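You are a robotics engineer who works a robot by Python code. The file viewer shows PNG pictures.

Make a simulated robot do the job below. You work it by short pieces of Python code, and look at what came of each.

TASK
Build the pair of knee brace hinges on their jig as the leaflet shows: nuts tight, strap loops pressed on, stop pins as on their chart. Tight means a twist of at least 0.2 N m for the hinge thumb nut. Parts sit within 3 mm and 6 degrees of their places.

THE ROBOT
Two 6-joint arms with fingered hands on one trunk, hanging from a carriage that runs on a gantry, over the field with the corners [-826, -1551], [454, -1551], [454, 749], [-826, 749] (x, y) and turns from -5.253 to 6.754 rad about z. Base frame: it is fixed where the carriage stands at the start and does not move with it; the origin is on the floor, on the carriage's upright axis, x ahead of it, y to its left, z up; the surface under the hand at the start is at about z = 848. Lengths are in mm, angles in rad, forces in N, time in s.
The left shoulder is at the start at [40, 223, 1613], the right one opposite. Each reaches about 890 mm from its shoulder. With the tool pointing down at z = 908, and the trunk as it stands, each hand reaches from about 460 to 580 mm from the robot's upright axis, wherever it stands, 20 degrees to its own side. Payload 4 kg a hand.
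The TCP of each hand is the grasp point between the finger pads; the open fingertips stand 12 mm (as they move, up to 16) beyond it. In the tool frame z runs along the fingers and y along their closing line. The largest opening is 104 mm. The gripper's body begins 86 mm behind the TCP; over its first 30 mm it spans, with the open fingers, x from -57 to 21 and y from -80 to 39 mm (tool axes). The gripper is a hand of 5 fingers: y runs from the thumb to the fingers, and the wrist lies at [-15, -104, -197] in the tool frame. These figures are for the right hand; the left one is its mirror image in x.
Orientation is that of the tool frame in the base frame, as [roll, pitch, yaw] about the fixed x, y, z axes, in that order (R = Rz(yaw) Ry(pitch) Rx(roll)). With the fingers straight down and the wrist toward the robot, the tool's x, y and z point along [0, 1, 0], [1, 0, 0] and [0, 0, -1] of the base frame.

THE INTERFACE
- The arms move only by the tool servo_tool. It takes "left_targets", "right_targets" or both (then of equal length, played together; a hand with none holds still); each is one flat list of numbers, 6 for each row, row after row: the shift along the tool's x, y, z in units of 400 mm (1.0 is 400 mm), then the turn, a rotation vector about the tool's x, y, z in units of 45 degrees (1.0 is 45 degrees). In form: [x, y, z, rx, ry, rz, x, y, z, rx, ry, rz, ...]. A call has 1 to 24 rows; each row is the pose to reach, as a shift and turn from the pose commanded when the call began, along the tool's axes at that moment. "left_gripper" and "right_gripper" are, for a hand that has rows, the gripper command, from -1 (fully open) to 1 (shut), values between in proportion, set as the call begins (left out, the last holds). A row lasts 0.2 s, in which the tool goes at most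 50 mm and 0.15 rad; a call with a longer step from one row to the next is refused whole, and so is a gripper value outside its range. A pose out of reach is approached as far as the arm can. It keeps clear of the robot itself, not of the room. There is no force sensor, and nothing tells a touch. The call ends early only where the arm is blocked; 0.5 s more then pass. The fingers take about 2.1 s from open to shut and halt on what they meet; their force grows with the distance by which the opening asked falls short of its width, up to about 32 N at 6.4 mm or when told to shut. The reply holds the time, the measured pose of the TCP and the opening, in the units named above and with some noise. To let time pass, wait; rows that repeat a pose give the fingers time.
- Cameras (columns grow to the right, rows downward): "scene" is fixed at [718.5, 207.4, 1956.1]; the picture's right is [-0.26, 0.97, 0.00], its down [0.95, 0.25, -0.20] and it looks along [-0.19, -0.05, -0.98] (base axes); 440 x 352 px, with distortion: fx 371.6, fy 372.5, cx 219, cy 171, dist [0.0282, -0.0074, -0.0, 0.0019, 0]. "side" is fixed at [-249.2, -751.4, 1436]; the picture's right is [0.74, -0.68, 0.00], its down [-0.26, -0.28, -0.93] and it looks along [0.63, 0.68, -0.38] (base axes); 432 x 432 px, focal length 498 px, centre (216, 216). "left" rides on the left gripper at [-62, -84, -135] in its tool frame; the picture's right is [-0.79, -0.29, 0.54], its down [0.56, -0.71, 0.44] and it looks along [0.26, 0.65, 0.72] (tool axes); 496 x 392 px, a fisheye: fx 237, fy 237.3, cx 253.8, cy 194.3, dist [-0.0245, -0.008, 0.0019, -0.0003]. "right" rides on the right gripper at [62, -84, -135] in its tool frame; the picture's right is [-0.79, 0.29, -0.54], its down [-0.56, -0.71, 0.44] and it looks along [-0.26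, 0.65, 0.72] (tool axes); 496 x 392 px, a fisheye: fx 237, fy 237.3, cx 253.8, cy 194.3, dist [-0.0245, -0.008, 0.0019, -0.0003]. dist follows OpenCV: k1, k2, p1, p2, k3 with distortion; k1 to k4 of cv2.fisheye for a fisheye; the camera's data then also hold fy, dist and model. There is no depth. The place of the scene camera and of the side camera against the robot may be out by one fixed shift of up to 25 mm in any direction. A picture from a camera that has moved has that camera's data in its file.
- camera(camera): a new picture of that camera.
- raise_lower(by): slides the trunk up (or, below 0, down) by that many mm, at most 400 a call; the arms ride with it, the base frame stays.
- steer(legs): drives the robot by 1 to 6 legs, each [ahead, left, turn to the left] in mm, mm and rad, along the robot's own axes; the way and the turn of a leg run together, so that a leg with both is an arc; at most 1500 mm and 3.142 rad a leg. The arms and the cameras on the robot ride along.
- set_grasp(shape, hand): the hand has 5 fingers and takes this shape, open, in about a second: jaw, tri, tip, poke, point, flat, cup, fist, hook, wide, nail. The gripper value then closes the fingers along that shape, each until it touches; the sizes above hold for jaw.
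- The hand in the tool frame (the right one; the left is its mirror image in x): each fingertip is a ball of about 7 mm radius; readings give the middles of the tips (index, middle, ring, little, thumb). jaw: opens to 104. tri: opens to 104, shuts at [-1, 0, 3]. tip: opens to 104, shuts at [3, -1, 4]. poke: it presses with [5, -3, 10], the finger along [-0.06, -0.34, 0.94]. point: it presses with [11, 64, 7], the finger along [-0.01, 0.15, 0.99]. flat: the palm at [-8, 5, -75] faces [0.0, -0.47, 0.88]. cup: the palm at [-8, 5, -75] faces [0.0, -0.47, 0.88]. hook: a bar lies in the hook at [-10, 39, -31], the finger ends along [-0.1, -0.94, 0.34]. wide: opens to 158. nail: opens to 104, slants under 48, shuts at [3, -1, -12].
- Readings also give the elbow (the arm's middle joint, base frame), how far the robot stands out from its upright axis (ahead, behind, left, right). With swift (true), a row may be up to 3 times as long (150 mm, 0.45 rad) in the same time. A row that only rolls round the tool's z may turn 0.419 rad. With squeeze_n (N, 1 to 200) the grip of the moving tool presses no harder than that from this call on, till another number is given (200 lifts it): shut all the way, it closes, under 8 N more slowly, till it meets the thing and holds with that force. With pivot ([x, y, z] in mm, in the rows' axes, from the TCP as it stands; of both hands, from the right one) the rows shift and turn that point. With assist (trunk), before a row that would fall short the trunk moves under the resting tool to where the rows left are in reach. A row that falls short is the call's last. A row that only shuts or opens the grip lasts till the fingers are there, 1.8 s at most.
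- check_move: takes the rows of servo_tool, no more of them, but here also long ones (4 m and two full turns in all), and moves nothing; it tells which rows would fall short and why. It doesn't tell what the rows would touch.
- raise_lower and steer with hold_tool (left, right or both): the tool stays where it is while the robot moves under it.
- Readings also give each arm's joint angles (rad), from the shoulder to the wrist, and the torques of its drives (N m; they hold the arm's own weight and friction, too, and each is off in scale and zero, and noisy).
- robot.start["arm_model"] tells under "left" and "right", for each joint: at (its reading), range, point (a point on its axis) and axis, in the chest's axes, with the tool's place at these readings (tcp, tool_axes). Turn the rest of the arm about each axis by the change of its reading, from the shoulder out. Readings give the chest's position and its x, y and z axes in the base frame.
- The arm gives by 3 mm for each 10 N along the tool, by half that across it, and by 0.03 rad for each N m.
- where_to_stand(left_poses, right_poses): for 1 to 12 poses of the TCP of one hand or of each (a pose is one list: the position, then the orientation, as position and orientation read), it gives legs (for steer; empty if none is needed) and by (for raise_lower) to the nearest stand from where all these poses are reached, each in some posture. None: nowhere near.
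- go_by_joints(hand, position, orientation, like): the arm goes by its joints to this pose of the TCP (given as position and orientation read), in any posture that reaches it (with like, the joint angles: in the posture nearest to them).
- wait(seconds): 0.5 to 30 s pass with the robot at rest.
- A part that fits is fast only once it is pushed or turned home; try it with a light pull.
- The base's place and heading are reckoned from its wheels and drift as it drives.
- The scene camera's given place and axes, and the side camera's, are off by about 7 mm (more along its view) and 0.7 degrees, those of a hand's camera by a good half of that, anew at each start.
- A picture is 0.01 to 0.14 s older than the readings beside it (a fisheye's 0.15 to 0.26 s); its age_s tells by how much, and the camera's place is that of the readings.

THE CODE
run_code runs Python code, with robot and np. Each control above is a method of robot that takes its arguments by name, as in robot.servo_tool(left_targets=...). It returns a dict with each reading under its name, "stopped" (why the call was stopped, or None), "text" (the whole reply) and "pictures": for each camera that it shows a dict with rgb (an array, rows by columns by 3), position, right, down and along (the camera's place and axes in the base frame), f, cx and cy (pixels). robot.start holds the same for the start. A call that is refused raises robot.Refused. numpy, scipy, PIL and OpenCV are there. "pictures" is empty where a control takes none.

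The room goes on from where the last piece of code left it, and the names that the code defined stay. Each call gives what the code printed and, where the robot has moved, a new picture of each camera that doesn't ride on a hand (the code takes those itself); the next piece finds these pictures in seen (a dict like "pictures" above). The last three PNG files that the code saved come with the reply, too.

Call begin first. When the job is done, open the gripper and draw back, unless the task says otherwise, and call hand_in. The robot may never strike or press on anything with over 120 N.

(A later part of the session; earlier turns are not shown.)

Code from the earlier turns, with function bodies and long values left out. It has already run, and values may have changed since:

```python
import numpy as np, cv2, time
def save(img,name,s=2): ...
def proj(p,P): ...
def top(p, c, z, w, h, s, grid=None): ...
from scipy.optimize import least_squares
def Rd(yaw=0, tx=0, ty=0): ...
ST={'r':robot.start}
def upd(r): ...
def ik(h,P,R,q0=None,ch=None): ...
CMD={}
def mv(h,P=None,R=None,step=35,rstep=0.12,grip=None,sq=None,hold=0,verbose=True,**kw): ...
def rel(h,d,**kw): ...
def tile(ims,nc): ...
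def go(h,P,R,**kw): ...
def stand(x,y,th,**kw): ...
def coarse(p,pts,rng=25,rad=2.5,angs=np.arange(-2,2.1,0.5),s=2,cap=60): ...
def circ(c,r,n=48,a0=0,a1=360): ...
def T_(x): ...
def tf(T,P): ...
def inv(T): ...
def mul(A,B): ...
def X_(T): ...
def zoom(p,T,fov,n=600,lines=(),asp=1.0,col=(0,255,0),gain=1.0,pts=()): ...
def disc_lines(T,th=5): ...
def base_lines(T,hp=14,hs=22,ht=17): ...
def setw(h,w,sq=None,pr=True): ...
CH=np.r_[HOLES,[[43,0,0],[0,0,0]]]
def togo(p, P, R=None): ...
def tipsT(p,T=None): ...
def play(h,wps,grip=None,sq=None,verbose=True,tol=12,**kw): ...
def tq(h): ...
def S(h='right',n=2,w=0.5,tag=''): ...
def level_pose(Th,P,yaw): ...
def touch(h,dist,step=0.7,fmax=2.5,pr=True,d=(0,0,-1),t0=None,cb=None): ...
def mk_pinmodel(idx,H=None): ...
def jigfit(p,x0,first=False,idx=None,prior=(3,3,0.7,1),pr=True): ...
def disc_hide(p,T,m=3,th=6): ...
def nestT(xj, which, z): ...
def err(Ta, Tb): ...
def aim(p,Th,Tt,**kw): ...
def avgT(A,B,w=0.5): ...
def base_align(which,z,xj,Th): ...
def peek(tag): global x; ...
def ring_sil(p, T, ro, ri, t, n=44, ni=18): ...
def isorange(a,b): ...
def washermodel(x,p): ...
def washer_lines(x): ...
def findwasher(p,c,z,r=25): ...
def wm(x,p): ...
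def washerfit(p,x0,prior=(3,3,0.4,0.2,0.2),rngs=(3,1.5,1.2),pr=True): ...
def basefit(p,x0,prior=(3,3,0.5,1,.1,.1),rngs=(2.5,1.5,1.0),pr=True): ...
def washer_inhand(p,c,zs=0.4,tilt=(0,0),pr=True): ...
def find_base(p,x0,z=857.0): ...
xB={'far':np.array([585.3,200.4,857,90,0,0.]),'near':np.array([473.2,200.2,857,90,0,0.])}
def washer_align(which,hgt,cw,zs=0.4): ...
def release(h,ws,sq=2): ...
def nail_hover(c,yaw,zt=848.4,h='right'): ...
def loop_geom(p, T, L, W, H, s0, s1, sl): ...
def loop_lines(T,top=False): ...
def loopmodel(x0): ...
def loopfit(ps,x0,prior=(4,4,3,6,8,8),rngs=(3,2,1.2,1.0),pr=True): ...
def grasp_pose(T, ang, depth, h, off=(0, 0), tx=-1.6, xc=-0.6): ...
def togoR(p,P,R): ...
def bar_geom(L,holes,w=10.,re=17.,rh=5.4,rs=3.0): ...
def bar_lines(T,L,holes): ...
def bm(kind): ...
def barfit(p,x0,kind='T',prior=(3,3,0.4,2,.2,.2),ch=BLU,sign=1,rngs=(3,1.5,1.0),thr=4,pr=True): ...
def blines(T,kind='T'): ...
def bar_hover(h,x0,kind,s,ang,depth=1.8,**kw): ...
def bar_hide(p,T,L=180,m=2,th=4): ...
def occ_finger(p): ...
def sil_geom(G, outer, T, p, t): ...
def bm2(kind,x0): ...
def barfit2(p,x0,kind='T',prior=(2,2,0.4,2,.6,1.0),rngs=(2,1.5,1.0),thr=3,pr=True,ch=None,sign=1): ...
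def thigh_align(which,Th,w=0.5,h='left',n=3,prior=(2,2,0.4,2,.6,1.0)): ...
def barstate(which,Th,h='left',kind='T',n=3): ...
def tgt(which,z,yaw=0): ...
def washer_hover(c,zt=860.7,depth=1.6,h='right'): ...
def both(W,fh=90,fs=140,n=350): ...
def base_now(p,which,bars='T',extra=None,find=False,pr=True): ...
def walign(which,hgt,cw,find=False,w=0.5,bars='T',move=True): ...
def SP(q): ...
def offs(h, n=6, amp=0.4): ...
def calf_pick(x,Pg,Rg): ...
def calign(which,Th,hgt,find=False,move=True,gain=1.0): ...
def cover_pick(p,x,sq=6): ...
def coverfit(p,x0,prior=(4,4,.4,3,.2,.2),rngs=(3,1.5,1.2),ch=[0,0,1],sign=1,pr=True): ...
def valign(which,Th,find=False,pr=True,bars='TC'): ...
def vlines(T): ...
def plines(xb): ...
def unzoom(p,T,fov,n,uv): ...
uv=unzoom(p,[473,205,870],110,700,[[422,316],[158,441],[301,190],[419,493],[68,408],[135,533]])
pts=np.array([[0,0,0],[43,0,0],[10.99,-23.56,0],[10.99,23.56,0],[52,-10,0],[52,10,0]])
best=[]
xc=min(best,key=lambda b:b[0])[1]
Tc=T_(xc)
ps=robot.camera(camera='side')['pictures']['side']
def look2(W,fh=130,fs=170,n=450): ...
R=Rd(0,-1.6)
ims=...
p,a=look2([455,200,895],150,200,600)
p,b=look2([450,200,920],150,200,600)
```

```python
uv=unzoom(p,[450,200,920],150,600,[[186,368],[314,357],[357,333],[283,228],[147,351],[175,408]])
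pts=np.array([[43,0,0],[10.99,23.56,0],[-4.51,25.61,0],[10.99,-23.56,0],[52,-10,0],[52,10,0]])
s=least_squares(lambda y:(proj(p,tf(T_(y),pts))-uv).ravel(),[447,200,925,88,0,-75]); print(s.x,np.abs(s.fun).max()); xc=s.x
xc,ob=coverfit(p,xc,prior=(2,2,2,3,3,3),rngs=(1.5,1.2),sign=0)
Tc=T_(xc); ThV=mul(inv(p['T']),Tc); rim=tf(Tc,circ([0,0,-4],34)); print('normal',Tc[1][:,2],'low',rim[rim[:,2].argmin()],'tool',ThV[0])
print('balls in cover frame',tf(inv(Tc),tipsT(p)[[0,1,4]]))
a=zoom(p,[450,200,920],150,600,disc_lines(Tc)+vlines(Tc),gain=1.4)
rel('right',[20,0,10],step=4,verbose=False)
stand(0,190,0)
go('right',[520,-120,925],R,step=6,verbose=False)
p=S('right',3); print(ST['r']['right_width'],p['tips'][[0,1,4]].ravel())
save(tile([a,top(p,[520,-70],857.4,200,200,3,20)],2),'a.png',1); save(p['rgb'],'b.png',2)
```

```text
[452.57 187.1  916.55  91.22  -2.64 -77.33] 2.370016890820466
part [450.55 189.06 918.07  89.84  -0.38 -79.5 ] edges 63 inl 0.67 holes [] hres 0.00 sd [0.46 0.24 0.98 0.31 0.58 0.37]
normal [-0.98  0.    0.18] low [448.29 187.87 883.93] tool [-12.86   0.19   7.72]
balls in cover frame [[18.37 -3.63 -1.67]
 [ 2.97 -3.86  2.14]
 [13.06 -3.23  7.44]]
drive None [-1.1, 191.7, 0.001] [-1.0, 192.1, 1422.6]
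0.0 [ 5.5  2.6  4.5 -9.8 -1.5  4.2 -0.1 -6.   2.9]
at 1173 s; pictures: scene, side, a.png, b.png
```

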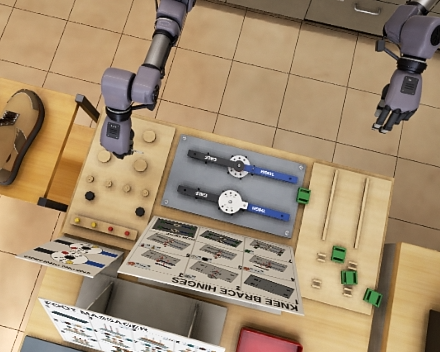

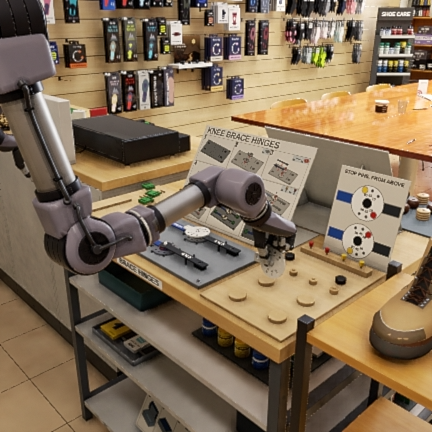

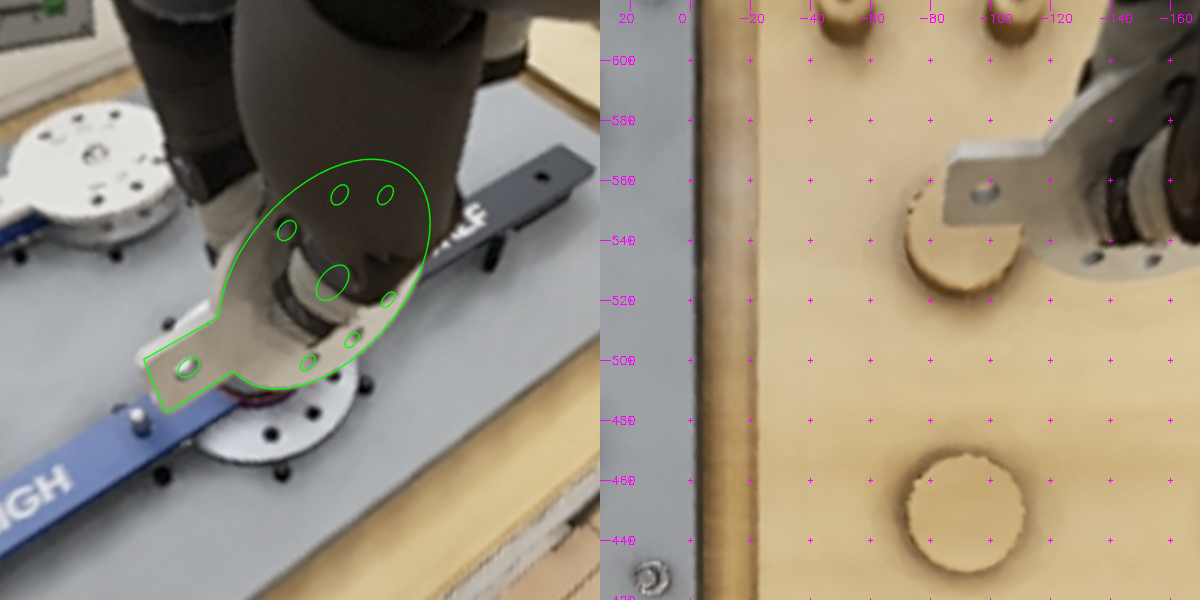

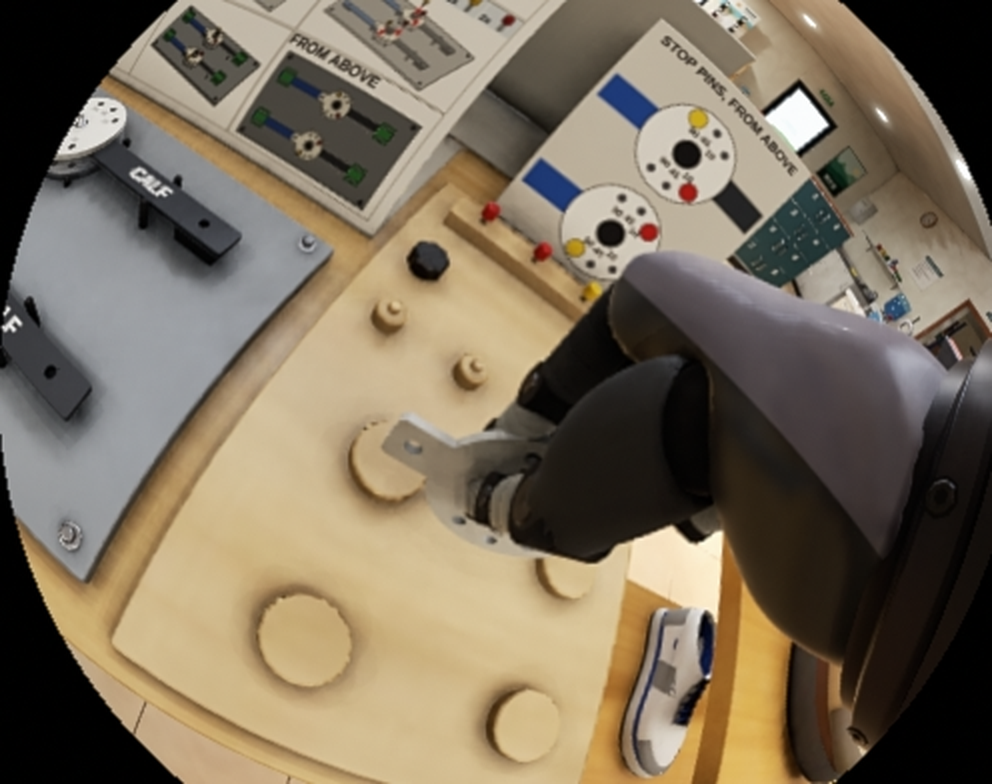

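```python
Rt=Rd(0,28.4)
Th0=(ThV[0]+np.array([1.5,-2,-3.2]),ThV[1])
def lowedge(T): 
    rim=tf(T,circ([0,0,-4],34,361)); return rim[rim[:,2].argmin()]
Tt=mul((np.zeros(3),Rt),Th0); le=lowedge(Tt); print('low edge from TCP',le,'normal',Tt[1][:,2])
Pt=np.array([524-9.3,-89,846.7])-le; print(Pt,ik('right',Pt,Rt))
go('right',Pt+[-6,0,30],Rt,step=5,rstep=0.03,verbose=False)
p,a=look2(Pt+[-10,-5,20],150,200,600); print(ST['r']['right_width'],p['tips'][[0,1,4]].ravel(),p['T'][0])
ps=robot.camera(camera='side')['pictures']['side']; W=Pt+[-10,-5,20]
Tc=mul(p['T'],Th0)
save(tile([zoom(p,W,150,700,disc_lines(Tc),gain=1.3),zoom(ps,W,170,700,disc_lines(Tc)+[circ([543.5,-91,857.4],19.5),circ([449.5,-91,857.4],19.5)],gain=1.2)],2),'a.png',1)
```

```text
low edge from TCP [-22.74 -11.33 -31.6 ] normal [-0.76  0.    0.65]
[537.44 -77.67 878.3 ] (array([ 0.5 , -0.  ,  0.  ,  1.06, -0.  , -1.41,  0.  ]), 4.5168078486526127e-13, 0.14987201914394632)
0.0 [ 5.5  2.6  4.5 -9.8 -1.5  4.2 -0.1 -6.   2.9] [531.95 -74.52 908.9 ]
at 1178 s; pictures: scene, side, a.png
```

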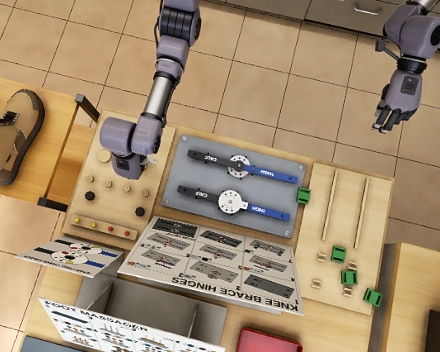

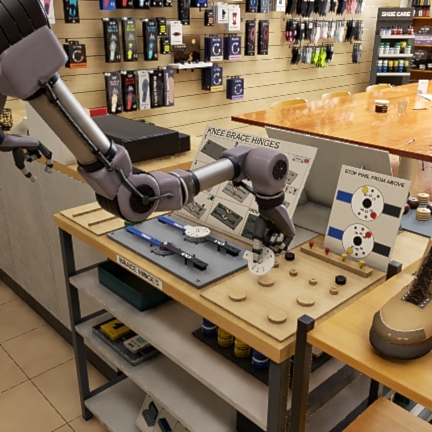

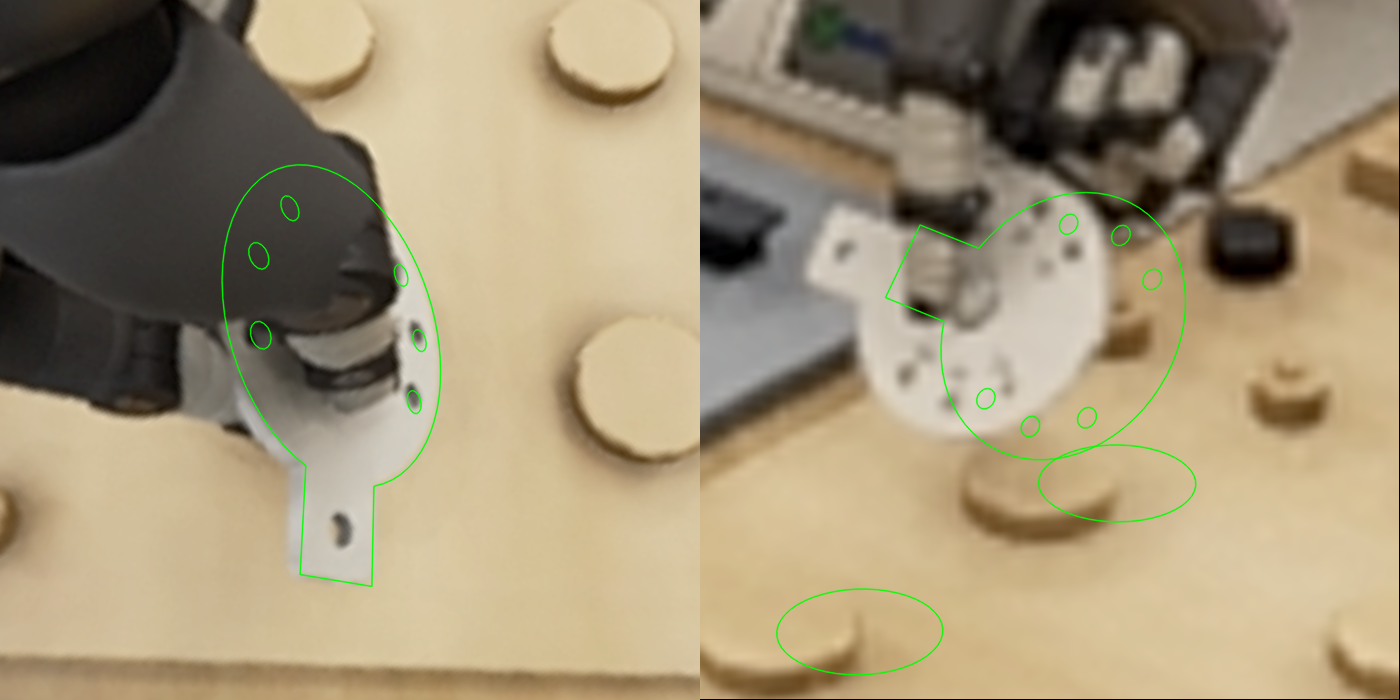

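```python
cam_t=tf(inv(p['T']),p['position']); u=cam_t-Th0[0]; u/=np.linalg.norm(u); Th0=(Th0[0]+5.4*u,Th0[1]); print(Th0[0],'balls',tf(inv(Th0),p['tips'][[0,1,4]]))
le=lowedge(mul((np.zeros(3),Rt),Th0)); Pt=np.array([524-9.5,-89,846.7])-le; Pc,_=togo(p,Pt,Rt); print(Pc)
go('right',Pc+[0,0,7],Rt,step=4,verbose=False)
hit=touch('right',7,1,2.5)
p,a=look2(Pt+[-10,-5,-5],150,170,700); print(ST['r']['right_width'],p['tips'][[0,1,4]].ravel(),p['T'][0])
a[0]=zoom(p,Pt+[-10,-5,-5],150,700,disc_lines(mul(p['T'],Th0)),gain=1.3)
save(tile(a,2),'a.png',1)
```

```text
[-9.18 -4.24  0.22] balls [[14.69  2.78 -7.57]
 [-0.62  3.32 -3.51]
 [ 9.08  3.    1.17]]
[536.81 -82.99 872.75]
touch 878.8:-0.1 877.8:0.3 876.8:1.1 875.8:2.0 874.8:3.2 F [-0.16  0.63  3.19] read [539.8 -80.9 875.2] HIT
0.0 [ 5.5  2.6  4.5 -9.8 -1.   3.1  0.2 -5.3  3. ] [538.06 -80.15 875.22]
at 1183 s; pictures: scene, side, a.png
```

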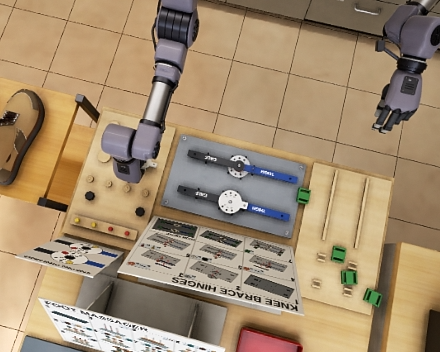

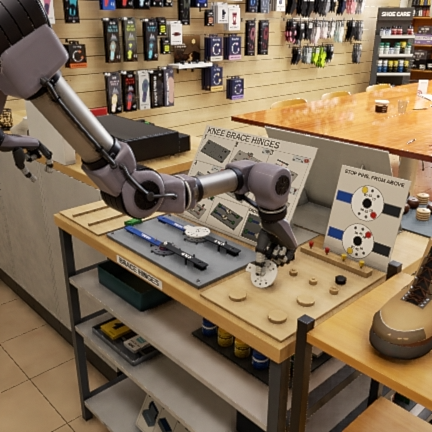

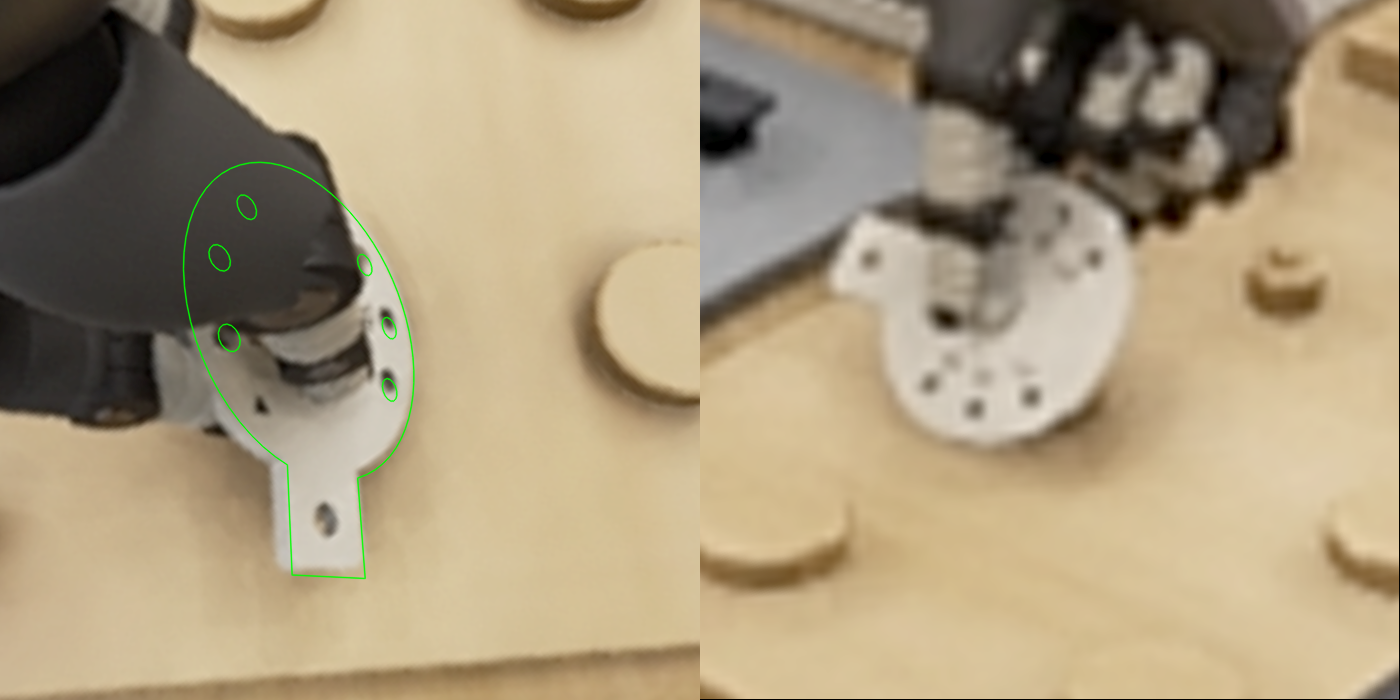

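```python
W=np.array([538,-89,865.]); ims=[]
play('right',[CMD['right']],grip=1,sq=1,verbose=False)
print(tipsT(p)[[0,1,4]])
for w,d in ((5,[0,0,0.8]),(11,[0,0,1.2]),(17,[0,0,1.4])):
    rel('right',d,verbose=False); setw('right',w); p,a=look2(W,150,170,450); ims+=a; print(tipsT(p)[[0,1,4]].ravel())
save(tile(ims[0::2]+ims[1::2],3),'a.png',1)
```

```text
[[538.19 -74.64 870.04]
 [535.7  -89.95 872.96]
 [531.97 -79.95 875.12]]
right w 4.8 idx [ 5.9 10.   4.7] mid [-9.3  9.7  3.8] thumb [  1.3 -10.4   2.5]
[543.85 -73.88 865.61 544.   -89.08 866.49 526.96 -78.51 877.25]
right w 8.6 idx [ 7.4 12.1  3.6] mid [-9.8 13.1  3.8] thumb [  0.3 -13.2   3.3]
[546.28 -72.25 867.22 547.04 -89.45 866.52 524.17 -79.36 879.52]
right w 14.3 idx [ 7.6 14.7  4.5] mid [-9.2 16.9  3.9] thumb [ -0.6 -15.9   3.6]
[550.04 -73.39 866.39 552.25 -90.2  865.84 523.56 -81.6  881.75]
at 1191 s; pictures: scene, side, a.png
```

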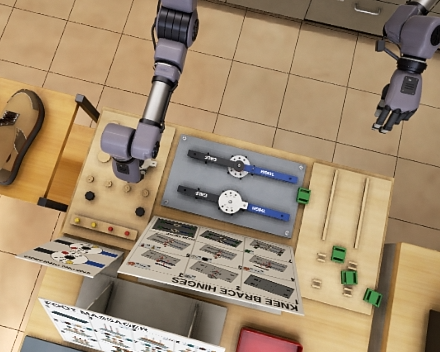

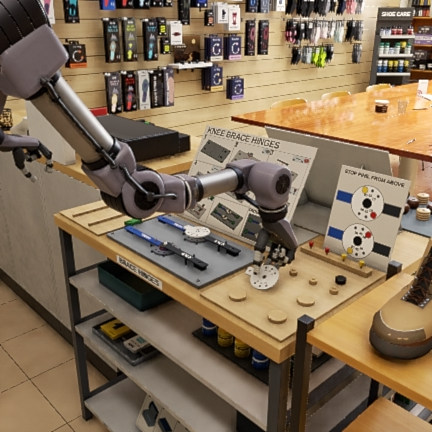

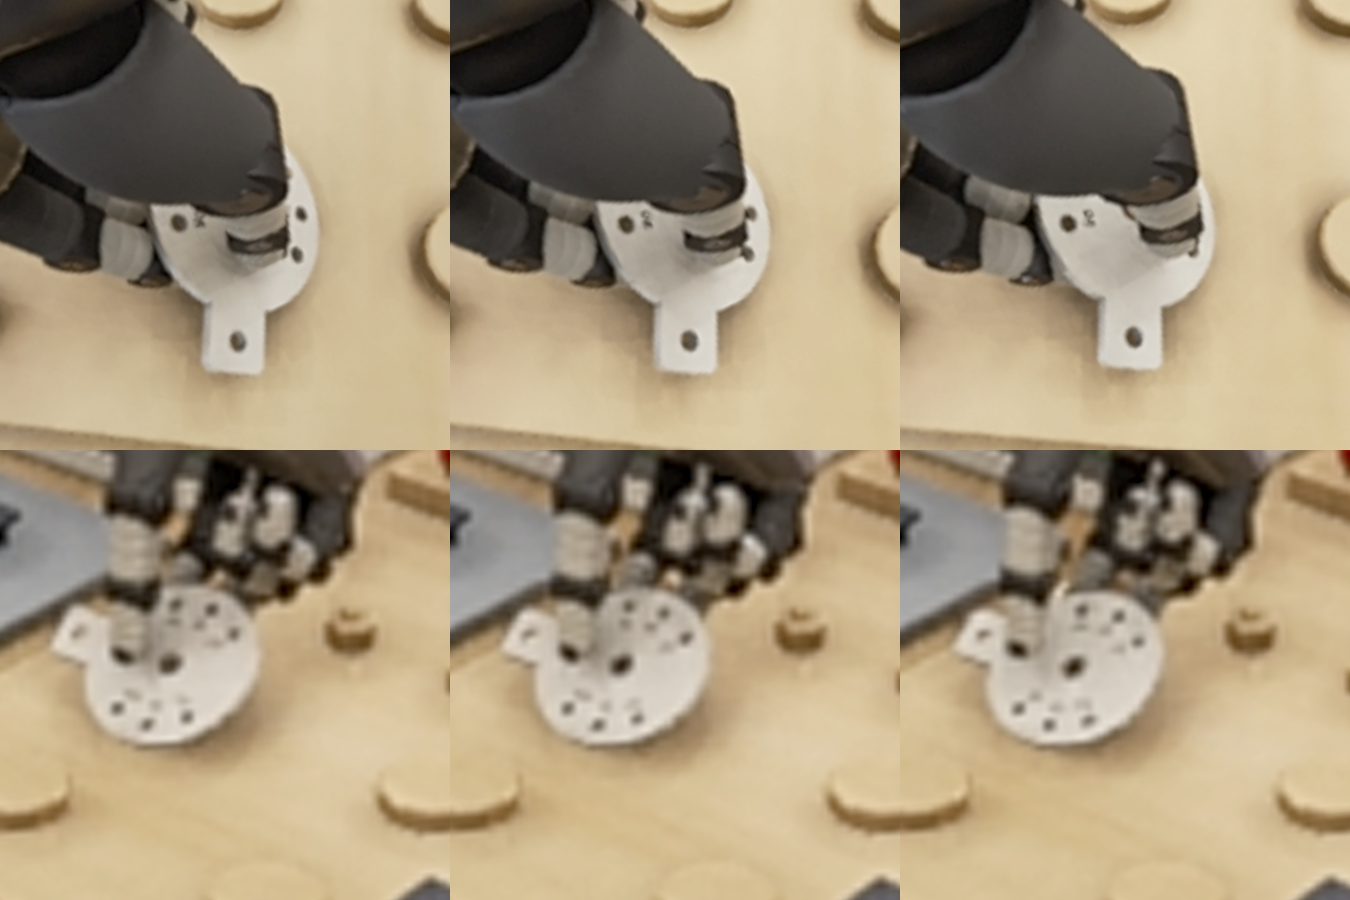

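```python
ims=[]
setw('right',24); rel('right',[0,0,1.5],verbose=False)
for d in ([8,0,0],[9,0,0],[8,0,-6],[8,0,-3]):
    rel('right',d,step=1.0,verbose=False); p,a=look2(W,150,170,350); ims+=a; print(tipsT(p)[[0,1,4]].ravel())
save(tile(ims[0::2]+ims[1::2],4),'a.png',1)
```

```text
right w 22.6 idx [ 6.6 18.   4.1] mid [-9.7 19.3  3.2] thumb [  0.1 -20.1   3.4]
[561.06 -72.73 867.08 561.51 -89.53 867.69 526.79 -79.73 886.32]
[568.68 -72.31 867.21 569.14 -89.11 867.81 534.39 -79.35 886.41]
[578.17 -72.46 860.41 578.59 -89.27 860.99 543.86 -79.46 879.6 ]
[586.19 -73.37 858.14 586.62 -90.17 858.76 551.9  -80.33 877.36]
at 1203 s; pictures: scene, side, a.png
```

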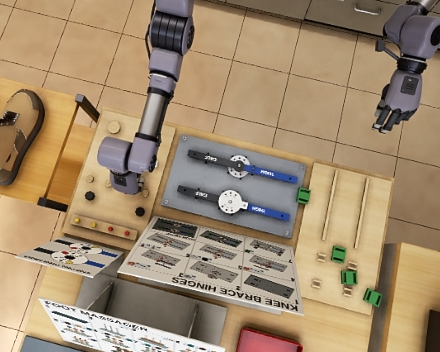

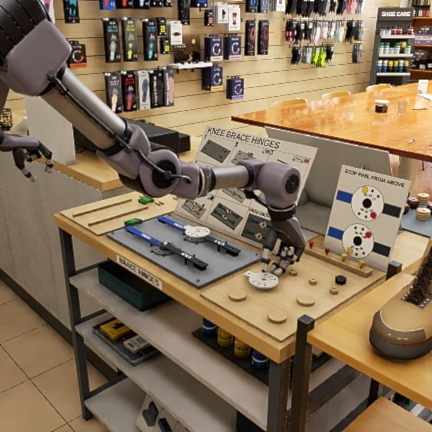

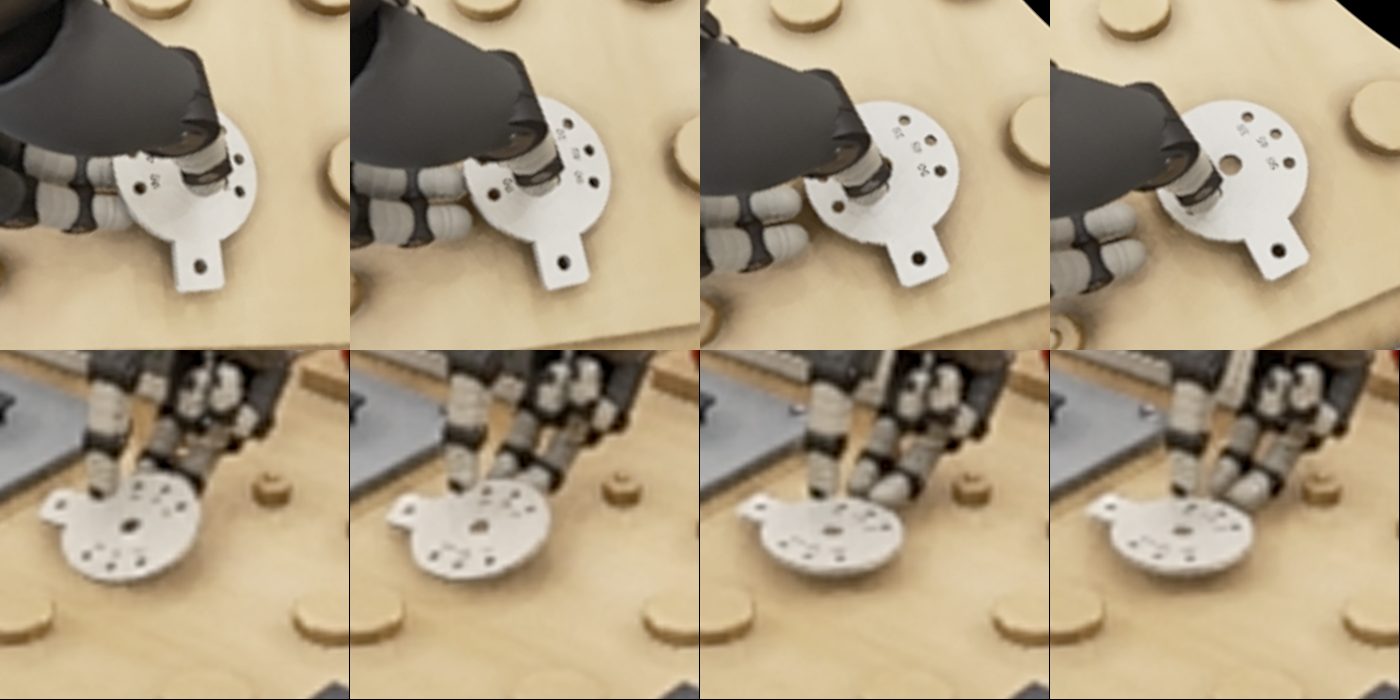

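```python
rel('right',[6,0,4],step=2,verbose=False); rel('right',[0,0,40],step=10,verbose=False)
R=Rd(0,-1.6); go('right',[545,-100,900],R,step=10,rstep=0.06,verbose=False)
setw('right',80,sq=200)
p=S('right',3)
Xn,b=coarse(p,tf(T_([543,-90,861.4,92,0,0]),CH[:7]),rng=14,cap=100,angs=np.arange(-14,15,2.)); print(b)
x,ob=coverfit(p,[543+b[1],-90+b[2],861.4,92+b[3],0,0],prior=(4,4,.4,4,.5,.5),rngs=(4,3,1.5,1.2))
save(zoom(p,x[:3],140,600,disc_lines(T_(x))),'a.png',1)
```

```text
right w 81.3 idx [ 9.7 46.8  4.4] mid [-9.9 47.2  3.3] thumb [  0.  -47.9   2.6]
(np.float32(463.8855), np.float64(-9.5), np.float64(-3.5), np.float64(2.0))
part [533.28 -93.54 862.26  94.8    0.13  -0.33] edges 121 inl 0.93 holes [] hres 0.00 sd [0.11 0.06 0.24 0.12 0.28 0.26]
at 1210 s; pictures: scene, side, a.png
```

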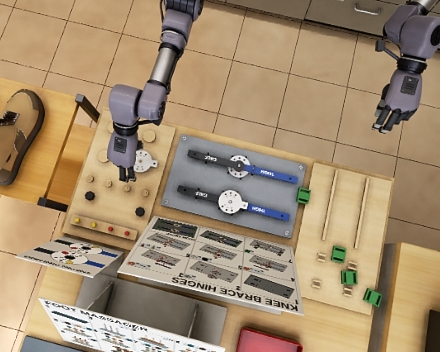

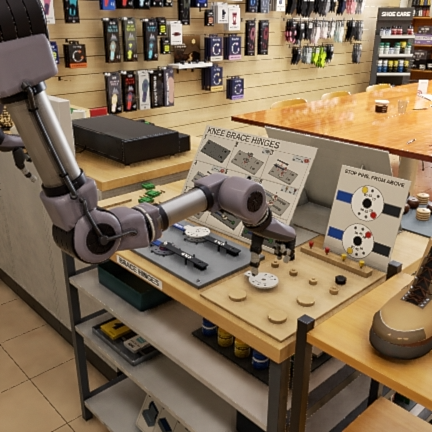

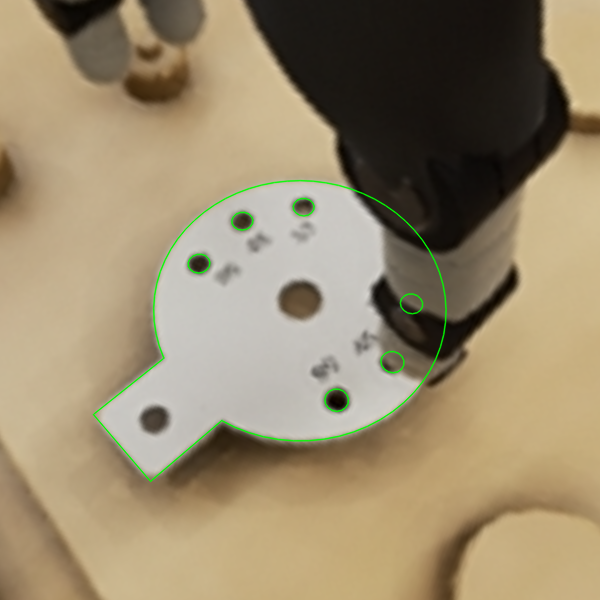

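```python
def cover_pick2(p,x,sq=6,depth=1.75):
    Ps=[]
    for dz in (16,7,3,1.5):
        P,R=grasp_pose(T_([*x[:4],0,0]),-90,depth,'right',off=(0,0.3)); Pc,_=togo(p,P,R); Ps.append(Pc); go('right',Pc+[0,0,dz],R,step=8,verbose=False)
        p=S('right',2); x,ob=coverfit(p,[*x[:2],861.6,x[3],0,0],prior=(3,3,1.5,2,.3,.3),rngs=(3,1.5,1.2))
    P,R=grasp_pose(T_([*x[:4],0,0]),-90,depth,'right',off=(0,0.3)); Pc,_=togo(p,P,R); Ps.append(Pc); Pg=np.mean(Ps[2:],0); print(np.array(Ps))
    go('right',Pg,R,verbose=False)
    p=S('right',3); x,ob=coverfit(p,x,prior=(3,3,1.5,2,.3,.3)); print('in tool',mul(inv(p['T']),T_(x))[0])
    play('right',[CMD['right']],grip=1,sq=sq,verbose=False); upd(robot.wait(seconds=1.0)); print(ST['r']['right_width'],ST['r']['right_fingertips'])
    p=S('right',2); x1,ob=coverfit(p,x,prior=(4,4,1.5,3,2,2),rngs=(3,1.5,1.2)); a=zoom(p,x[:3],130,600,disc_lines(T_(x1))); print('in tool',mul(inv(p['T']),T_(x1))[0])
    if ST['r']['right_width']<60: return p,x1,None,a
    rel('right',[0,0,5],step=2.5,verbose=False)
    p=S('right',3); x2,ob=coverfit(p,x1+[0,0,5,0,0,0],prior=(4,4,1,3,2,2),rngs=(3,1.5,1.2)); Th=mul(inv(p['T']),T_(x2)); print(Th[0],ST['r']['right_width'],tf(inv(Th),p['tips'][[0,1,4]]))
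    return p,x2,Th,a
p,x2,ThV,a=cover_pick2(p,x)
save(tile([a,zoom(p,x2[:3],130,600,disc_lines(T_(x2)))],2),'a.png',1)
```

```text
part [532.84 -93.97 861.61  94.84  -0.08   0.18] edges 117 inl 0.82 holes [] hres 0.00 sd [0.16 0.07 0.26 0.13 0.21 0.2 ]
part [532.78 -93.05 862.04  94.86  -0.09   0.38] edges 113 inl 0.78 holes [] hres 0.00 sd [0.16 0.07 0.25 0.13 0.21 0.19]
part [534.65 -93.81 861.43  94.87  -0.13   0.1 ] edges 112 inl 0.81 holes [] hres 0.00 sd [0.15 0.06 0.24 0.13 0.21 0.18]
part [534.01 -93.97 861.58  94.79  -0.14   0.33] edges 111 inl 0.83 holes [] hres 0.00 sd [0.16 0.06 0.26 0.13 0.22 0.18]
[[530.34 -96.25 864.74]
 [531.86 -96.47 864.09]
 [531.77 -95.79 864.05]
 [532.12 -96.16 863.6 ]
 [531.6  -96.85 864.21]]
part [532.9  -93.01 861.96  94.83  -0.25   0.49] edges 109 inl 0.82 holes [] hres 0.00 sd [0.16 0.06 0.25 0.13 0.21 0.19]
in tool [-1.05  0.8   1.33]
62.2 [[9.1, 34.9, 3.5], [-10.5, 34.5, 4.3], [-27.2, -6.1, -65.1], [-41.7, -8.1, -68.9], [0.8, -41.5, 3.4]]
part [530.24 -92.9  862.6   94.74  -1.37   0.11] edges 82 inl 0.88 holes [] hres 0.00 sd [0.19 0.07 0.28 0.18 0.35 0.31]
in tool [-0.74 -1.86  0.65]
part [531.75 -94.61 867.88  94.61  -2.91  -0.24] edges 81 inl 0.83 holes [] hres 0.00 sd [0.19 0.07 0.28 0.18 0.35 0.32]
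[-0.72 -1.68  0.81] 62.2 [[ 10.1  -36.58  -1.01]
 [ -9.42 -36.32  -2.92]
 [  1.5   39.73  -3.72]]
at 1220 s; pictures: scene, side, a.png
```

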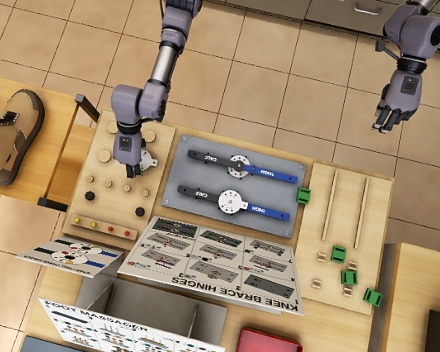

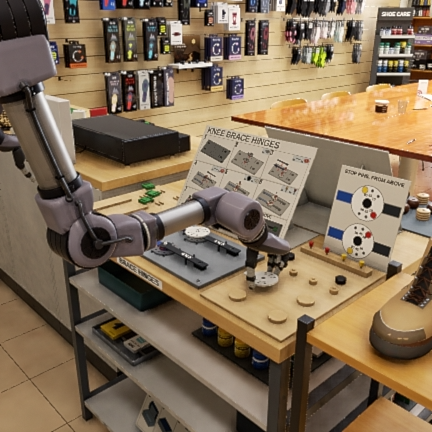

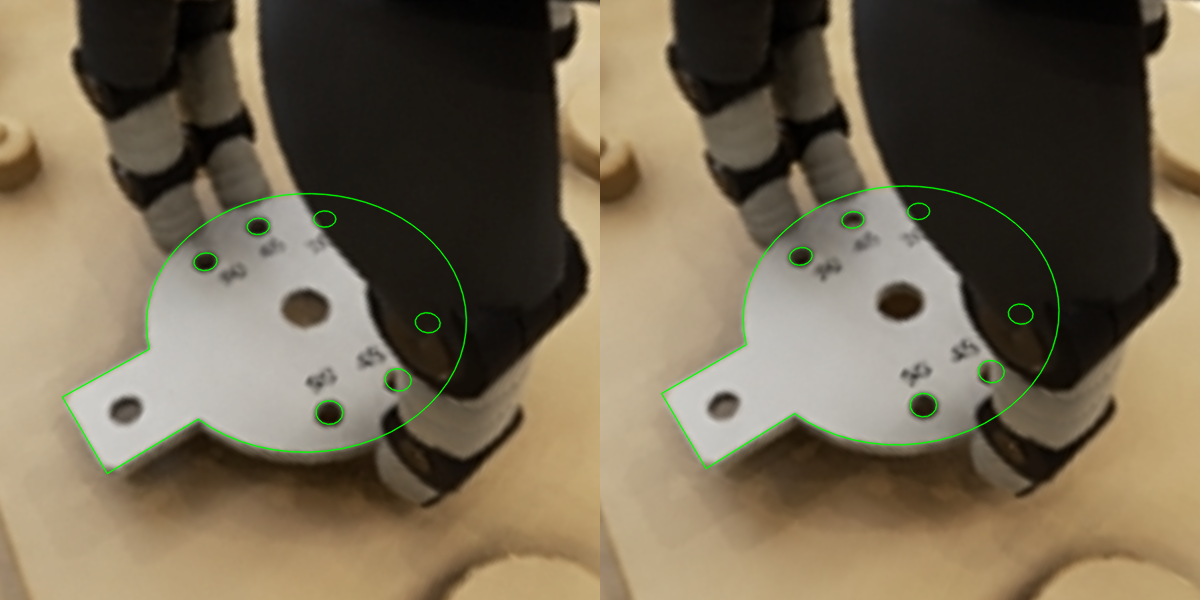

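```python
rel('right',[0,0,-5],step=1.5,verbose=False)
release('right',[66,71,79]); setw('right',79,sq=200,pr=False)
def cover_pick3(sq=6,depth=1.5,tx=-0.6,x0=None):
    Ps=[]; x=x0
    for dz in (2.5,1.2,0.6):
        p=S('right',2); x,ob=coverfit(p,[*x[:2],861.6,x[3],0,0],prior=(3,3,1.5,2,.3,.3),rngs=(3,1.5,1.2))
        P,R=grasp_pose(T_([*x[:4],0,0]),-90,depth,'right',off=(0,0.3),tx=tx); Pc,_=togo(p,P,R); Ps.append(Pc); go('right',np.mean(Ps,0)+[0,0,dz],R,step=8,verbose=False)
    go('right',np.mean(Ps,0),R,verbose=False); print(np.array(Ps))
    p=S('right',3); x,ob=coverfit(p,x,prior=(3,3,1.5,2,.3,.3)); print('in tool',mul(inv(p['T']),T_(x))[0],tf(inv(T_(x)),tipsT(p)[[0,1,4]]))
    play('right',[CMD['right']],grip=1,sq=sq,verbose=False); upd(robot.wait(seconds=1.0)); print(ST['r']['right_width'],ST['r']['right_fingertips'])
    p=S('right',2); x1,ob=coverfit(p,x,prior=(4,4,1.5,3,2,2),rngs=(3,1.5,1.2)); a=zoom(p,x[:3],130,600,disc_lines(T_(x1))); print('in tool',mul(inv(p['T']),T_(x1))[0])
    if ST['r']['right_width']<60: return p,x1,None,a
    rel('right',[0,0,5],step=2.5,verbose=False)
    p=S('right',3); x2,ob=coverfit(p,x1+[0,0,5,0,0,0],prior=(4,4,1,3,2,2),rngs=(3,1.5,1.2)); Th=mul(inv(p['T']),T_(x2)); print(Th[0],ST['r']['right_width'],tf(inv(Th),p['tips'][[0,1,4]]))
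    return p,x2,Th,a
p,x2,ThV,a=cover_pick3(x0=x2)
save(tile([a,zoom(p,x2[:3],130,600,disc_lines(T_(x2)))],2),'a.png',1)
```

```text
part [534.58 -93.6  862.01  95.27  -0.     0.32] edges 111 inl 0.83 holes [] hres 0.00 sd [0.17 0.07 0.26 0.13 0.2  0.18]
part [533.46 -94.64 862.24  95.35  -0.07   0.34] edges 113 inl 0.83 holes [] hres 0.00 sd [0.15 0.06 0.24 0.13 0.22 0.18]
part [533.64 -94.53 861.47  95.34   0.     0.45] edges 112 inl 0.88 holes [] hres 0.00 sd [0.15 0.06 0.24 0.13 0.21 0.18]
[[532.52 -96.65 864.3 ]
 [532.21 -96.3  864.15]
 [532.43 -96.05 864.4 ]]
part [535.3  -93.65 861.61  95.4   -0.08   0.68] edges 110 inl 0.85 holes [] hres 0.00 sd [0.14 0.06 0.23 0.13 0.21 0.18]
in tool [-1.19  0.43  1.55] [[ 10.66 -45.89  -1.02]
 [ -8.53 -47.23  -1.22]
 [  1.02  47.08  -2.49]]
63.0 [[7.8, 38.6, 4.2], [-10.7, 39.2, 4.4], [-26.8, -4.7, -66.2], [-42.4, -8.0, -70.0], [0.4, -38.9, 2.6]]
part [536.6  -93.48 861.92  96.24   0.14   0.33] edges 86 inl 0.85 holes [] hres 0.00 sd [0.22 0.07 0.32 0.18 0.33 0.32]
in tool [-1.11  1.81  1.25]
part [536.1  -93.7  867.06  96.16   0.41   0.1 ] edges 84 inl 0.81 holes [] hres 0.00 sd [0.22 0.08 0.32 0.18 0.34 0.36]
[-1.12  1.85  1.33] 63.0 [[  8.42 -36.9   -2.44]
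 [-10.08 -37.25  -2.52]
 [  2.05  40.71  -1.81]]
at 1235 s; pictures: scene, side, a.png
```

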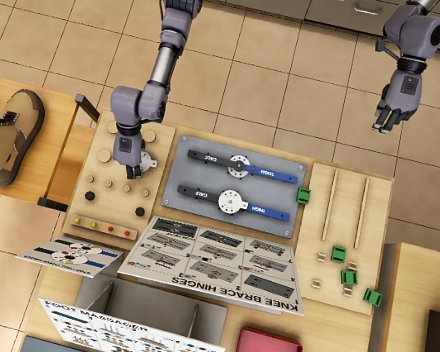

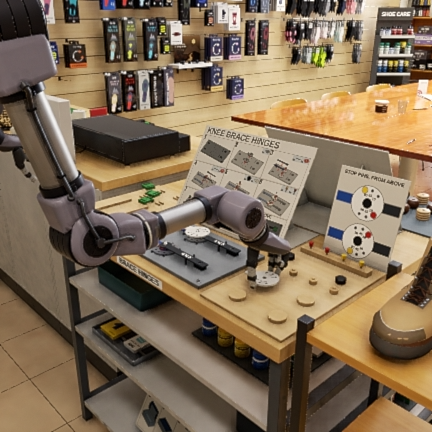

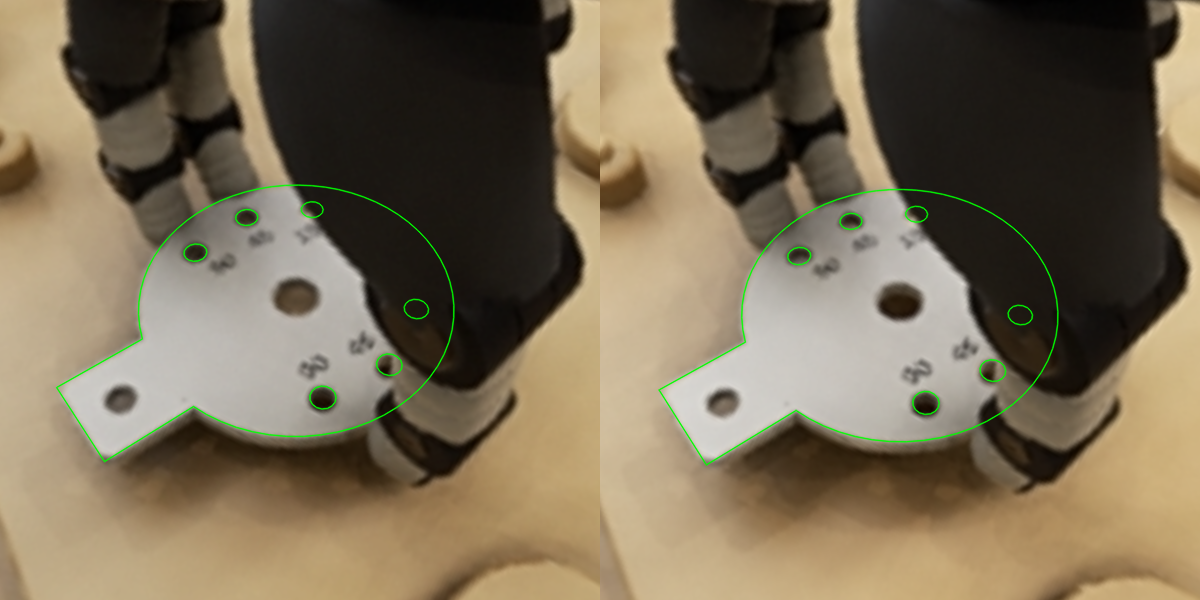

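```python
x3=x2.copy(); x3[5]-=0.3; ThV=mul(inv(p['T']),T_(x3)); ThV=(ThV[0]+[-0.1,0.15,0.25],ThV[1])
rel('right',[-20,10,48],step=8,verbose=False)
stand(-60,480,0)
P,R=level_pose(ThV,[473.3,199.8,905],89.8); go('right',P+[0,-75,10],R,step=10,rstep=0.05,verbose=False)
L=[]; xB['near']=np.array([473.5,199.5,857,89.8,0,0]); ims=[]
for d in ([0,-70,-8],[0,-40,-8],[0,-20,-8],[0,0,-8]):
    go('right',P+d,R,step=8,verbose=False); p,x,xb,Pc,Rc=valign('near',ThV,find=not L); L.append(Pc)
    if len(L)==1:
        xf,ob=coverfit(p,[586,200.5,872.3,90.2,0,0],prior=(3,3,.3,1,.2,.2))
        a=zoom(p,[*xb[:2],866],120,700,base_lines(T_(xb),12,21,16)+blines(T_([*xb[:2],xb[2]+11,-90,0,0]),'C')[:1],gain=1.2)
c=np.r_[xb[:2],872]
save(tile([a,zoom(p,c,150,700,disc_lines(mul(p['T'],ThV))+base_lines(T_(xb),12,21,16))],2),'a.png',1)
```

```text
drive None [-59.9, 479.3, -0.001] [-58.4, 478.8, 1422.5]
nom [  0.74 -70.76  39.15   0.01  -0.11  -1.04] | fit [  0.6  -70.59  39.52  -1.7    0.62  -1.44] n 106 [472.85 200.3  857.06  90.79] cmd0 [470.55 201.78 859.41]
part [585.46 200.88 871.86  90.61   0.01   0.15] edges 147 inl 0.82 holes [] hres 0.00 sd [0.26 0.06 0.21 0.2  0.14 0.13]
nom [  0.5  -40.49  39.02   0.07  -0.12  -0.68] | fit [  0.5  -40.38  39.28  -1.74   0.29  -1.01] n 76 [473.09 199.18 858.35  90.47] cmd0 [470.79 201.53 859.54]
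nom [  0.64 -20.29  38.91   0.08  -0.11  -0.95] | fit [  0.42 -20.23  39.73  -1.12   0.76  -0.91] n 51 [474.14 199.32 856.9   90.7 ] cmd0 [470.64 201.32 859.65]
nom [ 0.17 -0.28 39.98  0.04 -0.12 -1.19] | fit [-0.14 -0.19 40.99 -1.42  0.87 -1.23] n 37 [473.62 200.58 856.74  90.96] cmd0 [471.12 201.31 858.58]
at 1248 s; pictures: scene, side, a.png
```

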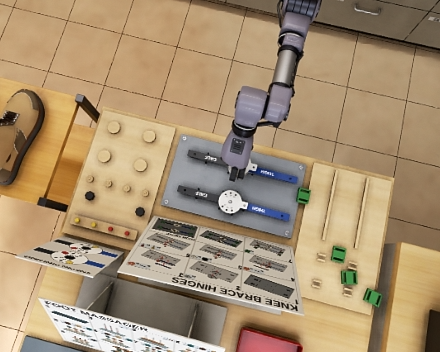

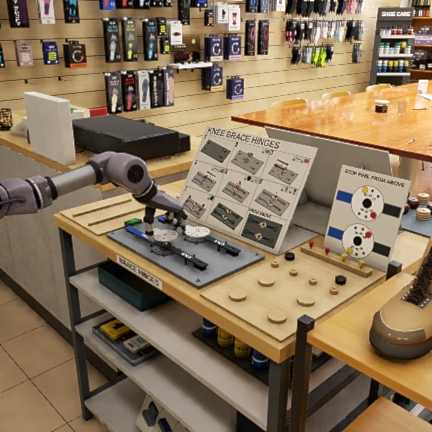

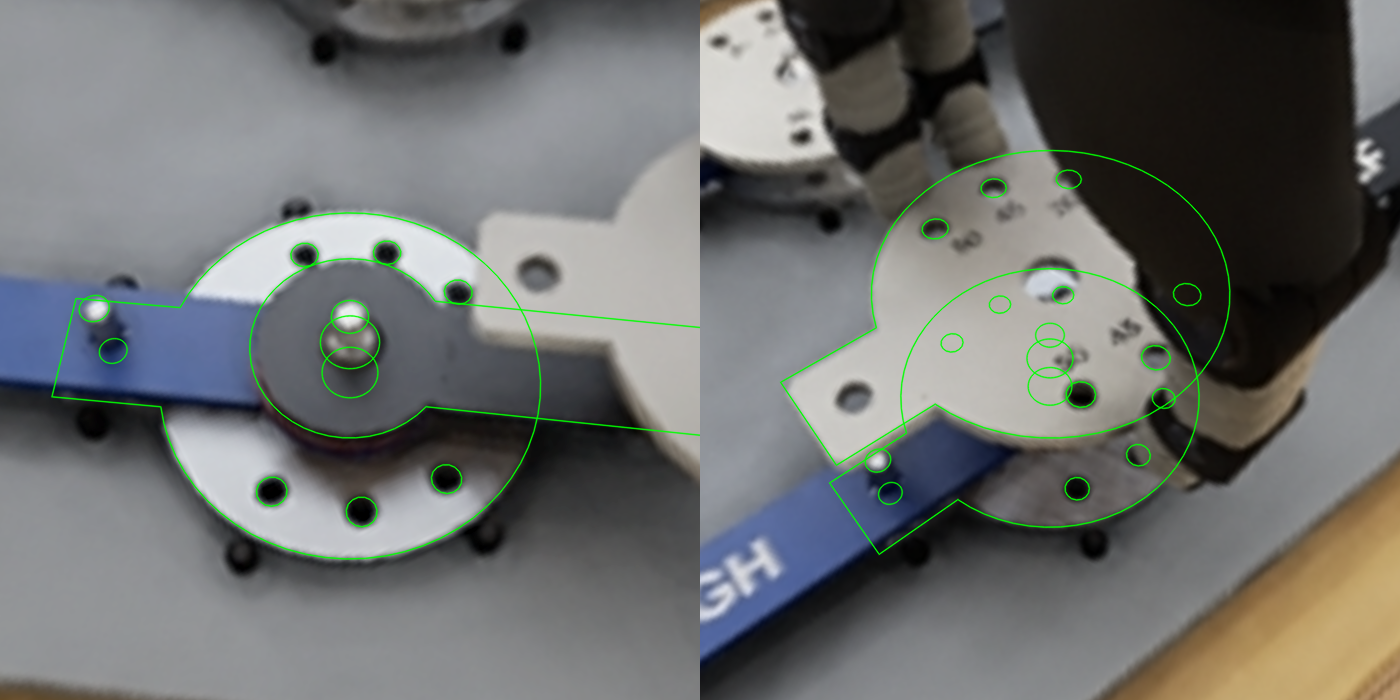

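```python
def upth(p,x): 
    x3=x.copy(); x3[5]-=0.3; T=mul(inv(p['T']),T_(x3)); return (T[0]+[-0.1,0.15,0.25],T[1])
ThOld=ThV; ThV=upth(p,x)
# hinge pose in the command frame
Th_c=mul((np.mean(L,0),R),ThOld); print(X_(Th_c))
def cmd_for(h,Th): return mul(T_([Th_c[0][0],Th_c[0][1],Th_c[0][2]+h,90.75+X_(Th_c)[3]-89.8,0,0]),inv(Th))
Pc,Rc=cmd_for(26.5,ThV); go('right',Pc,Rc,step=7,verbose=False)
Pc,Rc=cmd_for(21.3,ThV); go('right',Pc,Rc,step=2,verbose=False)
p=S('right',2,0.5); x,ob=coverfit(p,X_(mul(p['T'],ThV)),prior=(2,2,1,1.5,1.5,1.5),rngs=(2,1.2,1)); T2=upth(p,x); print(err(T2,ThV),ST['r']['right_width'])
q=dict(p); disc_hide(q,T_(x),m=2,th=4); xB['near'][3]=90.75; xb,ob=base_now(q,'near','TC'); xb[3]=90.75; print(x-xb)
save(tile([zoom(p,c+[0,18,0],100,700),zoom(p,c+[0,18,0],100,700,vlines(T_(x))+plines(xb))],2),'a.png',1)
```

```text
[472.77 200.22 857.74  89.8    0.    -0.  ]
part [473.78 199.91 878.54  90.79   0.13   0.17] edges 84 inl 0.83 holes [] hres 0.00 sd [0.19 0.07 0.29 0.18 0.34 0.33]
[ 0.03  0.08  0.13 -0.09  0.02 -0.08] 61.6
part [474.12 199.56 856.95  92.53  -0.01   0.01] edges 22 inl 0.77 holes [] hres 0.00 sd [0.26 0.27 0.59 0.29 0.1  0.1 ]
[-0.34  0.36 21.59  0.04  0.14  0.17]
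at 1250 s; pictures: scene, side, a.png
```

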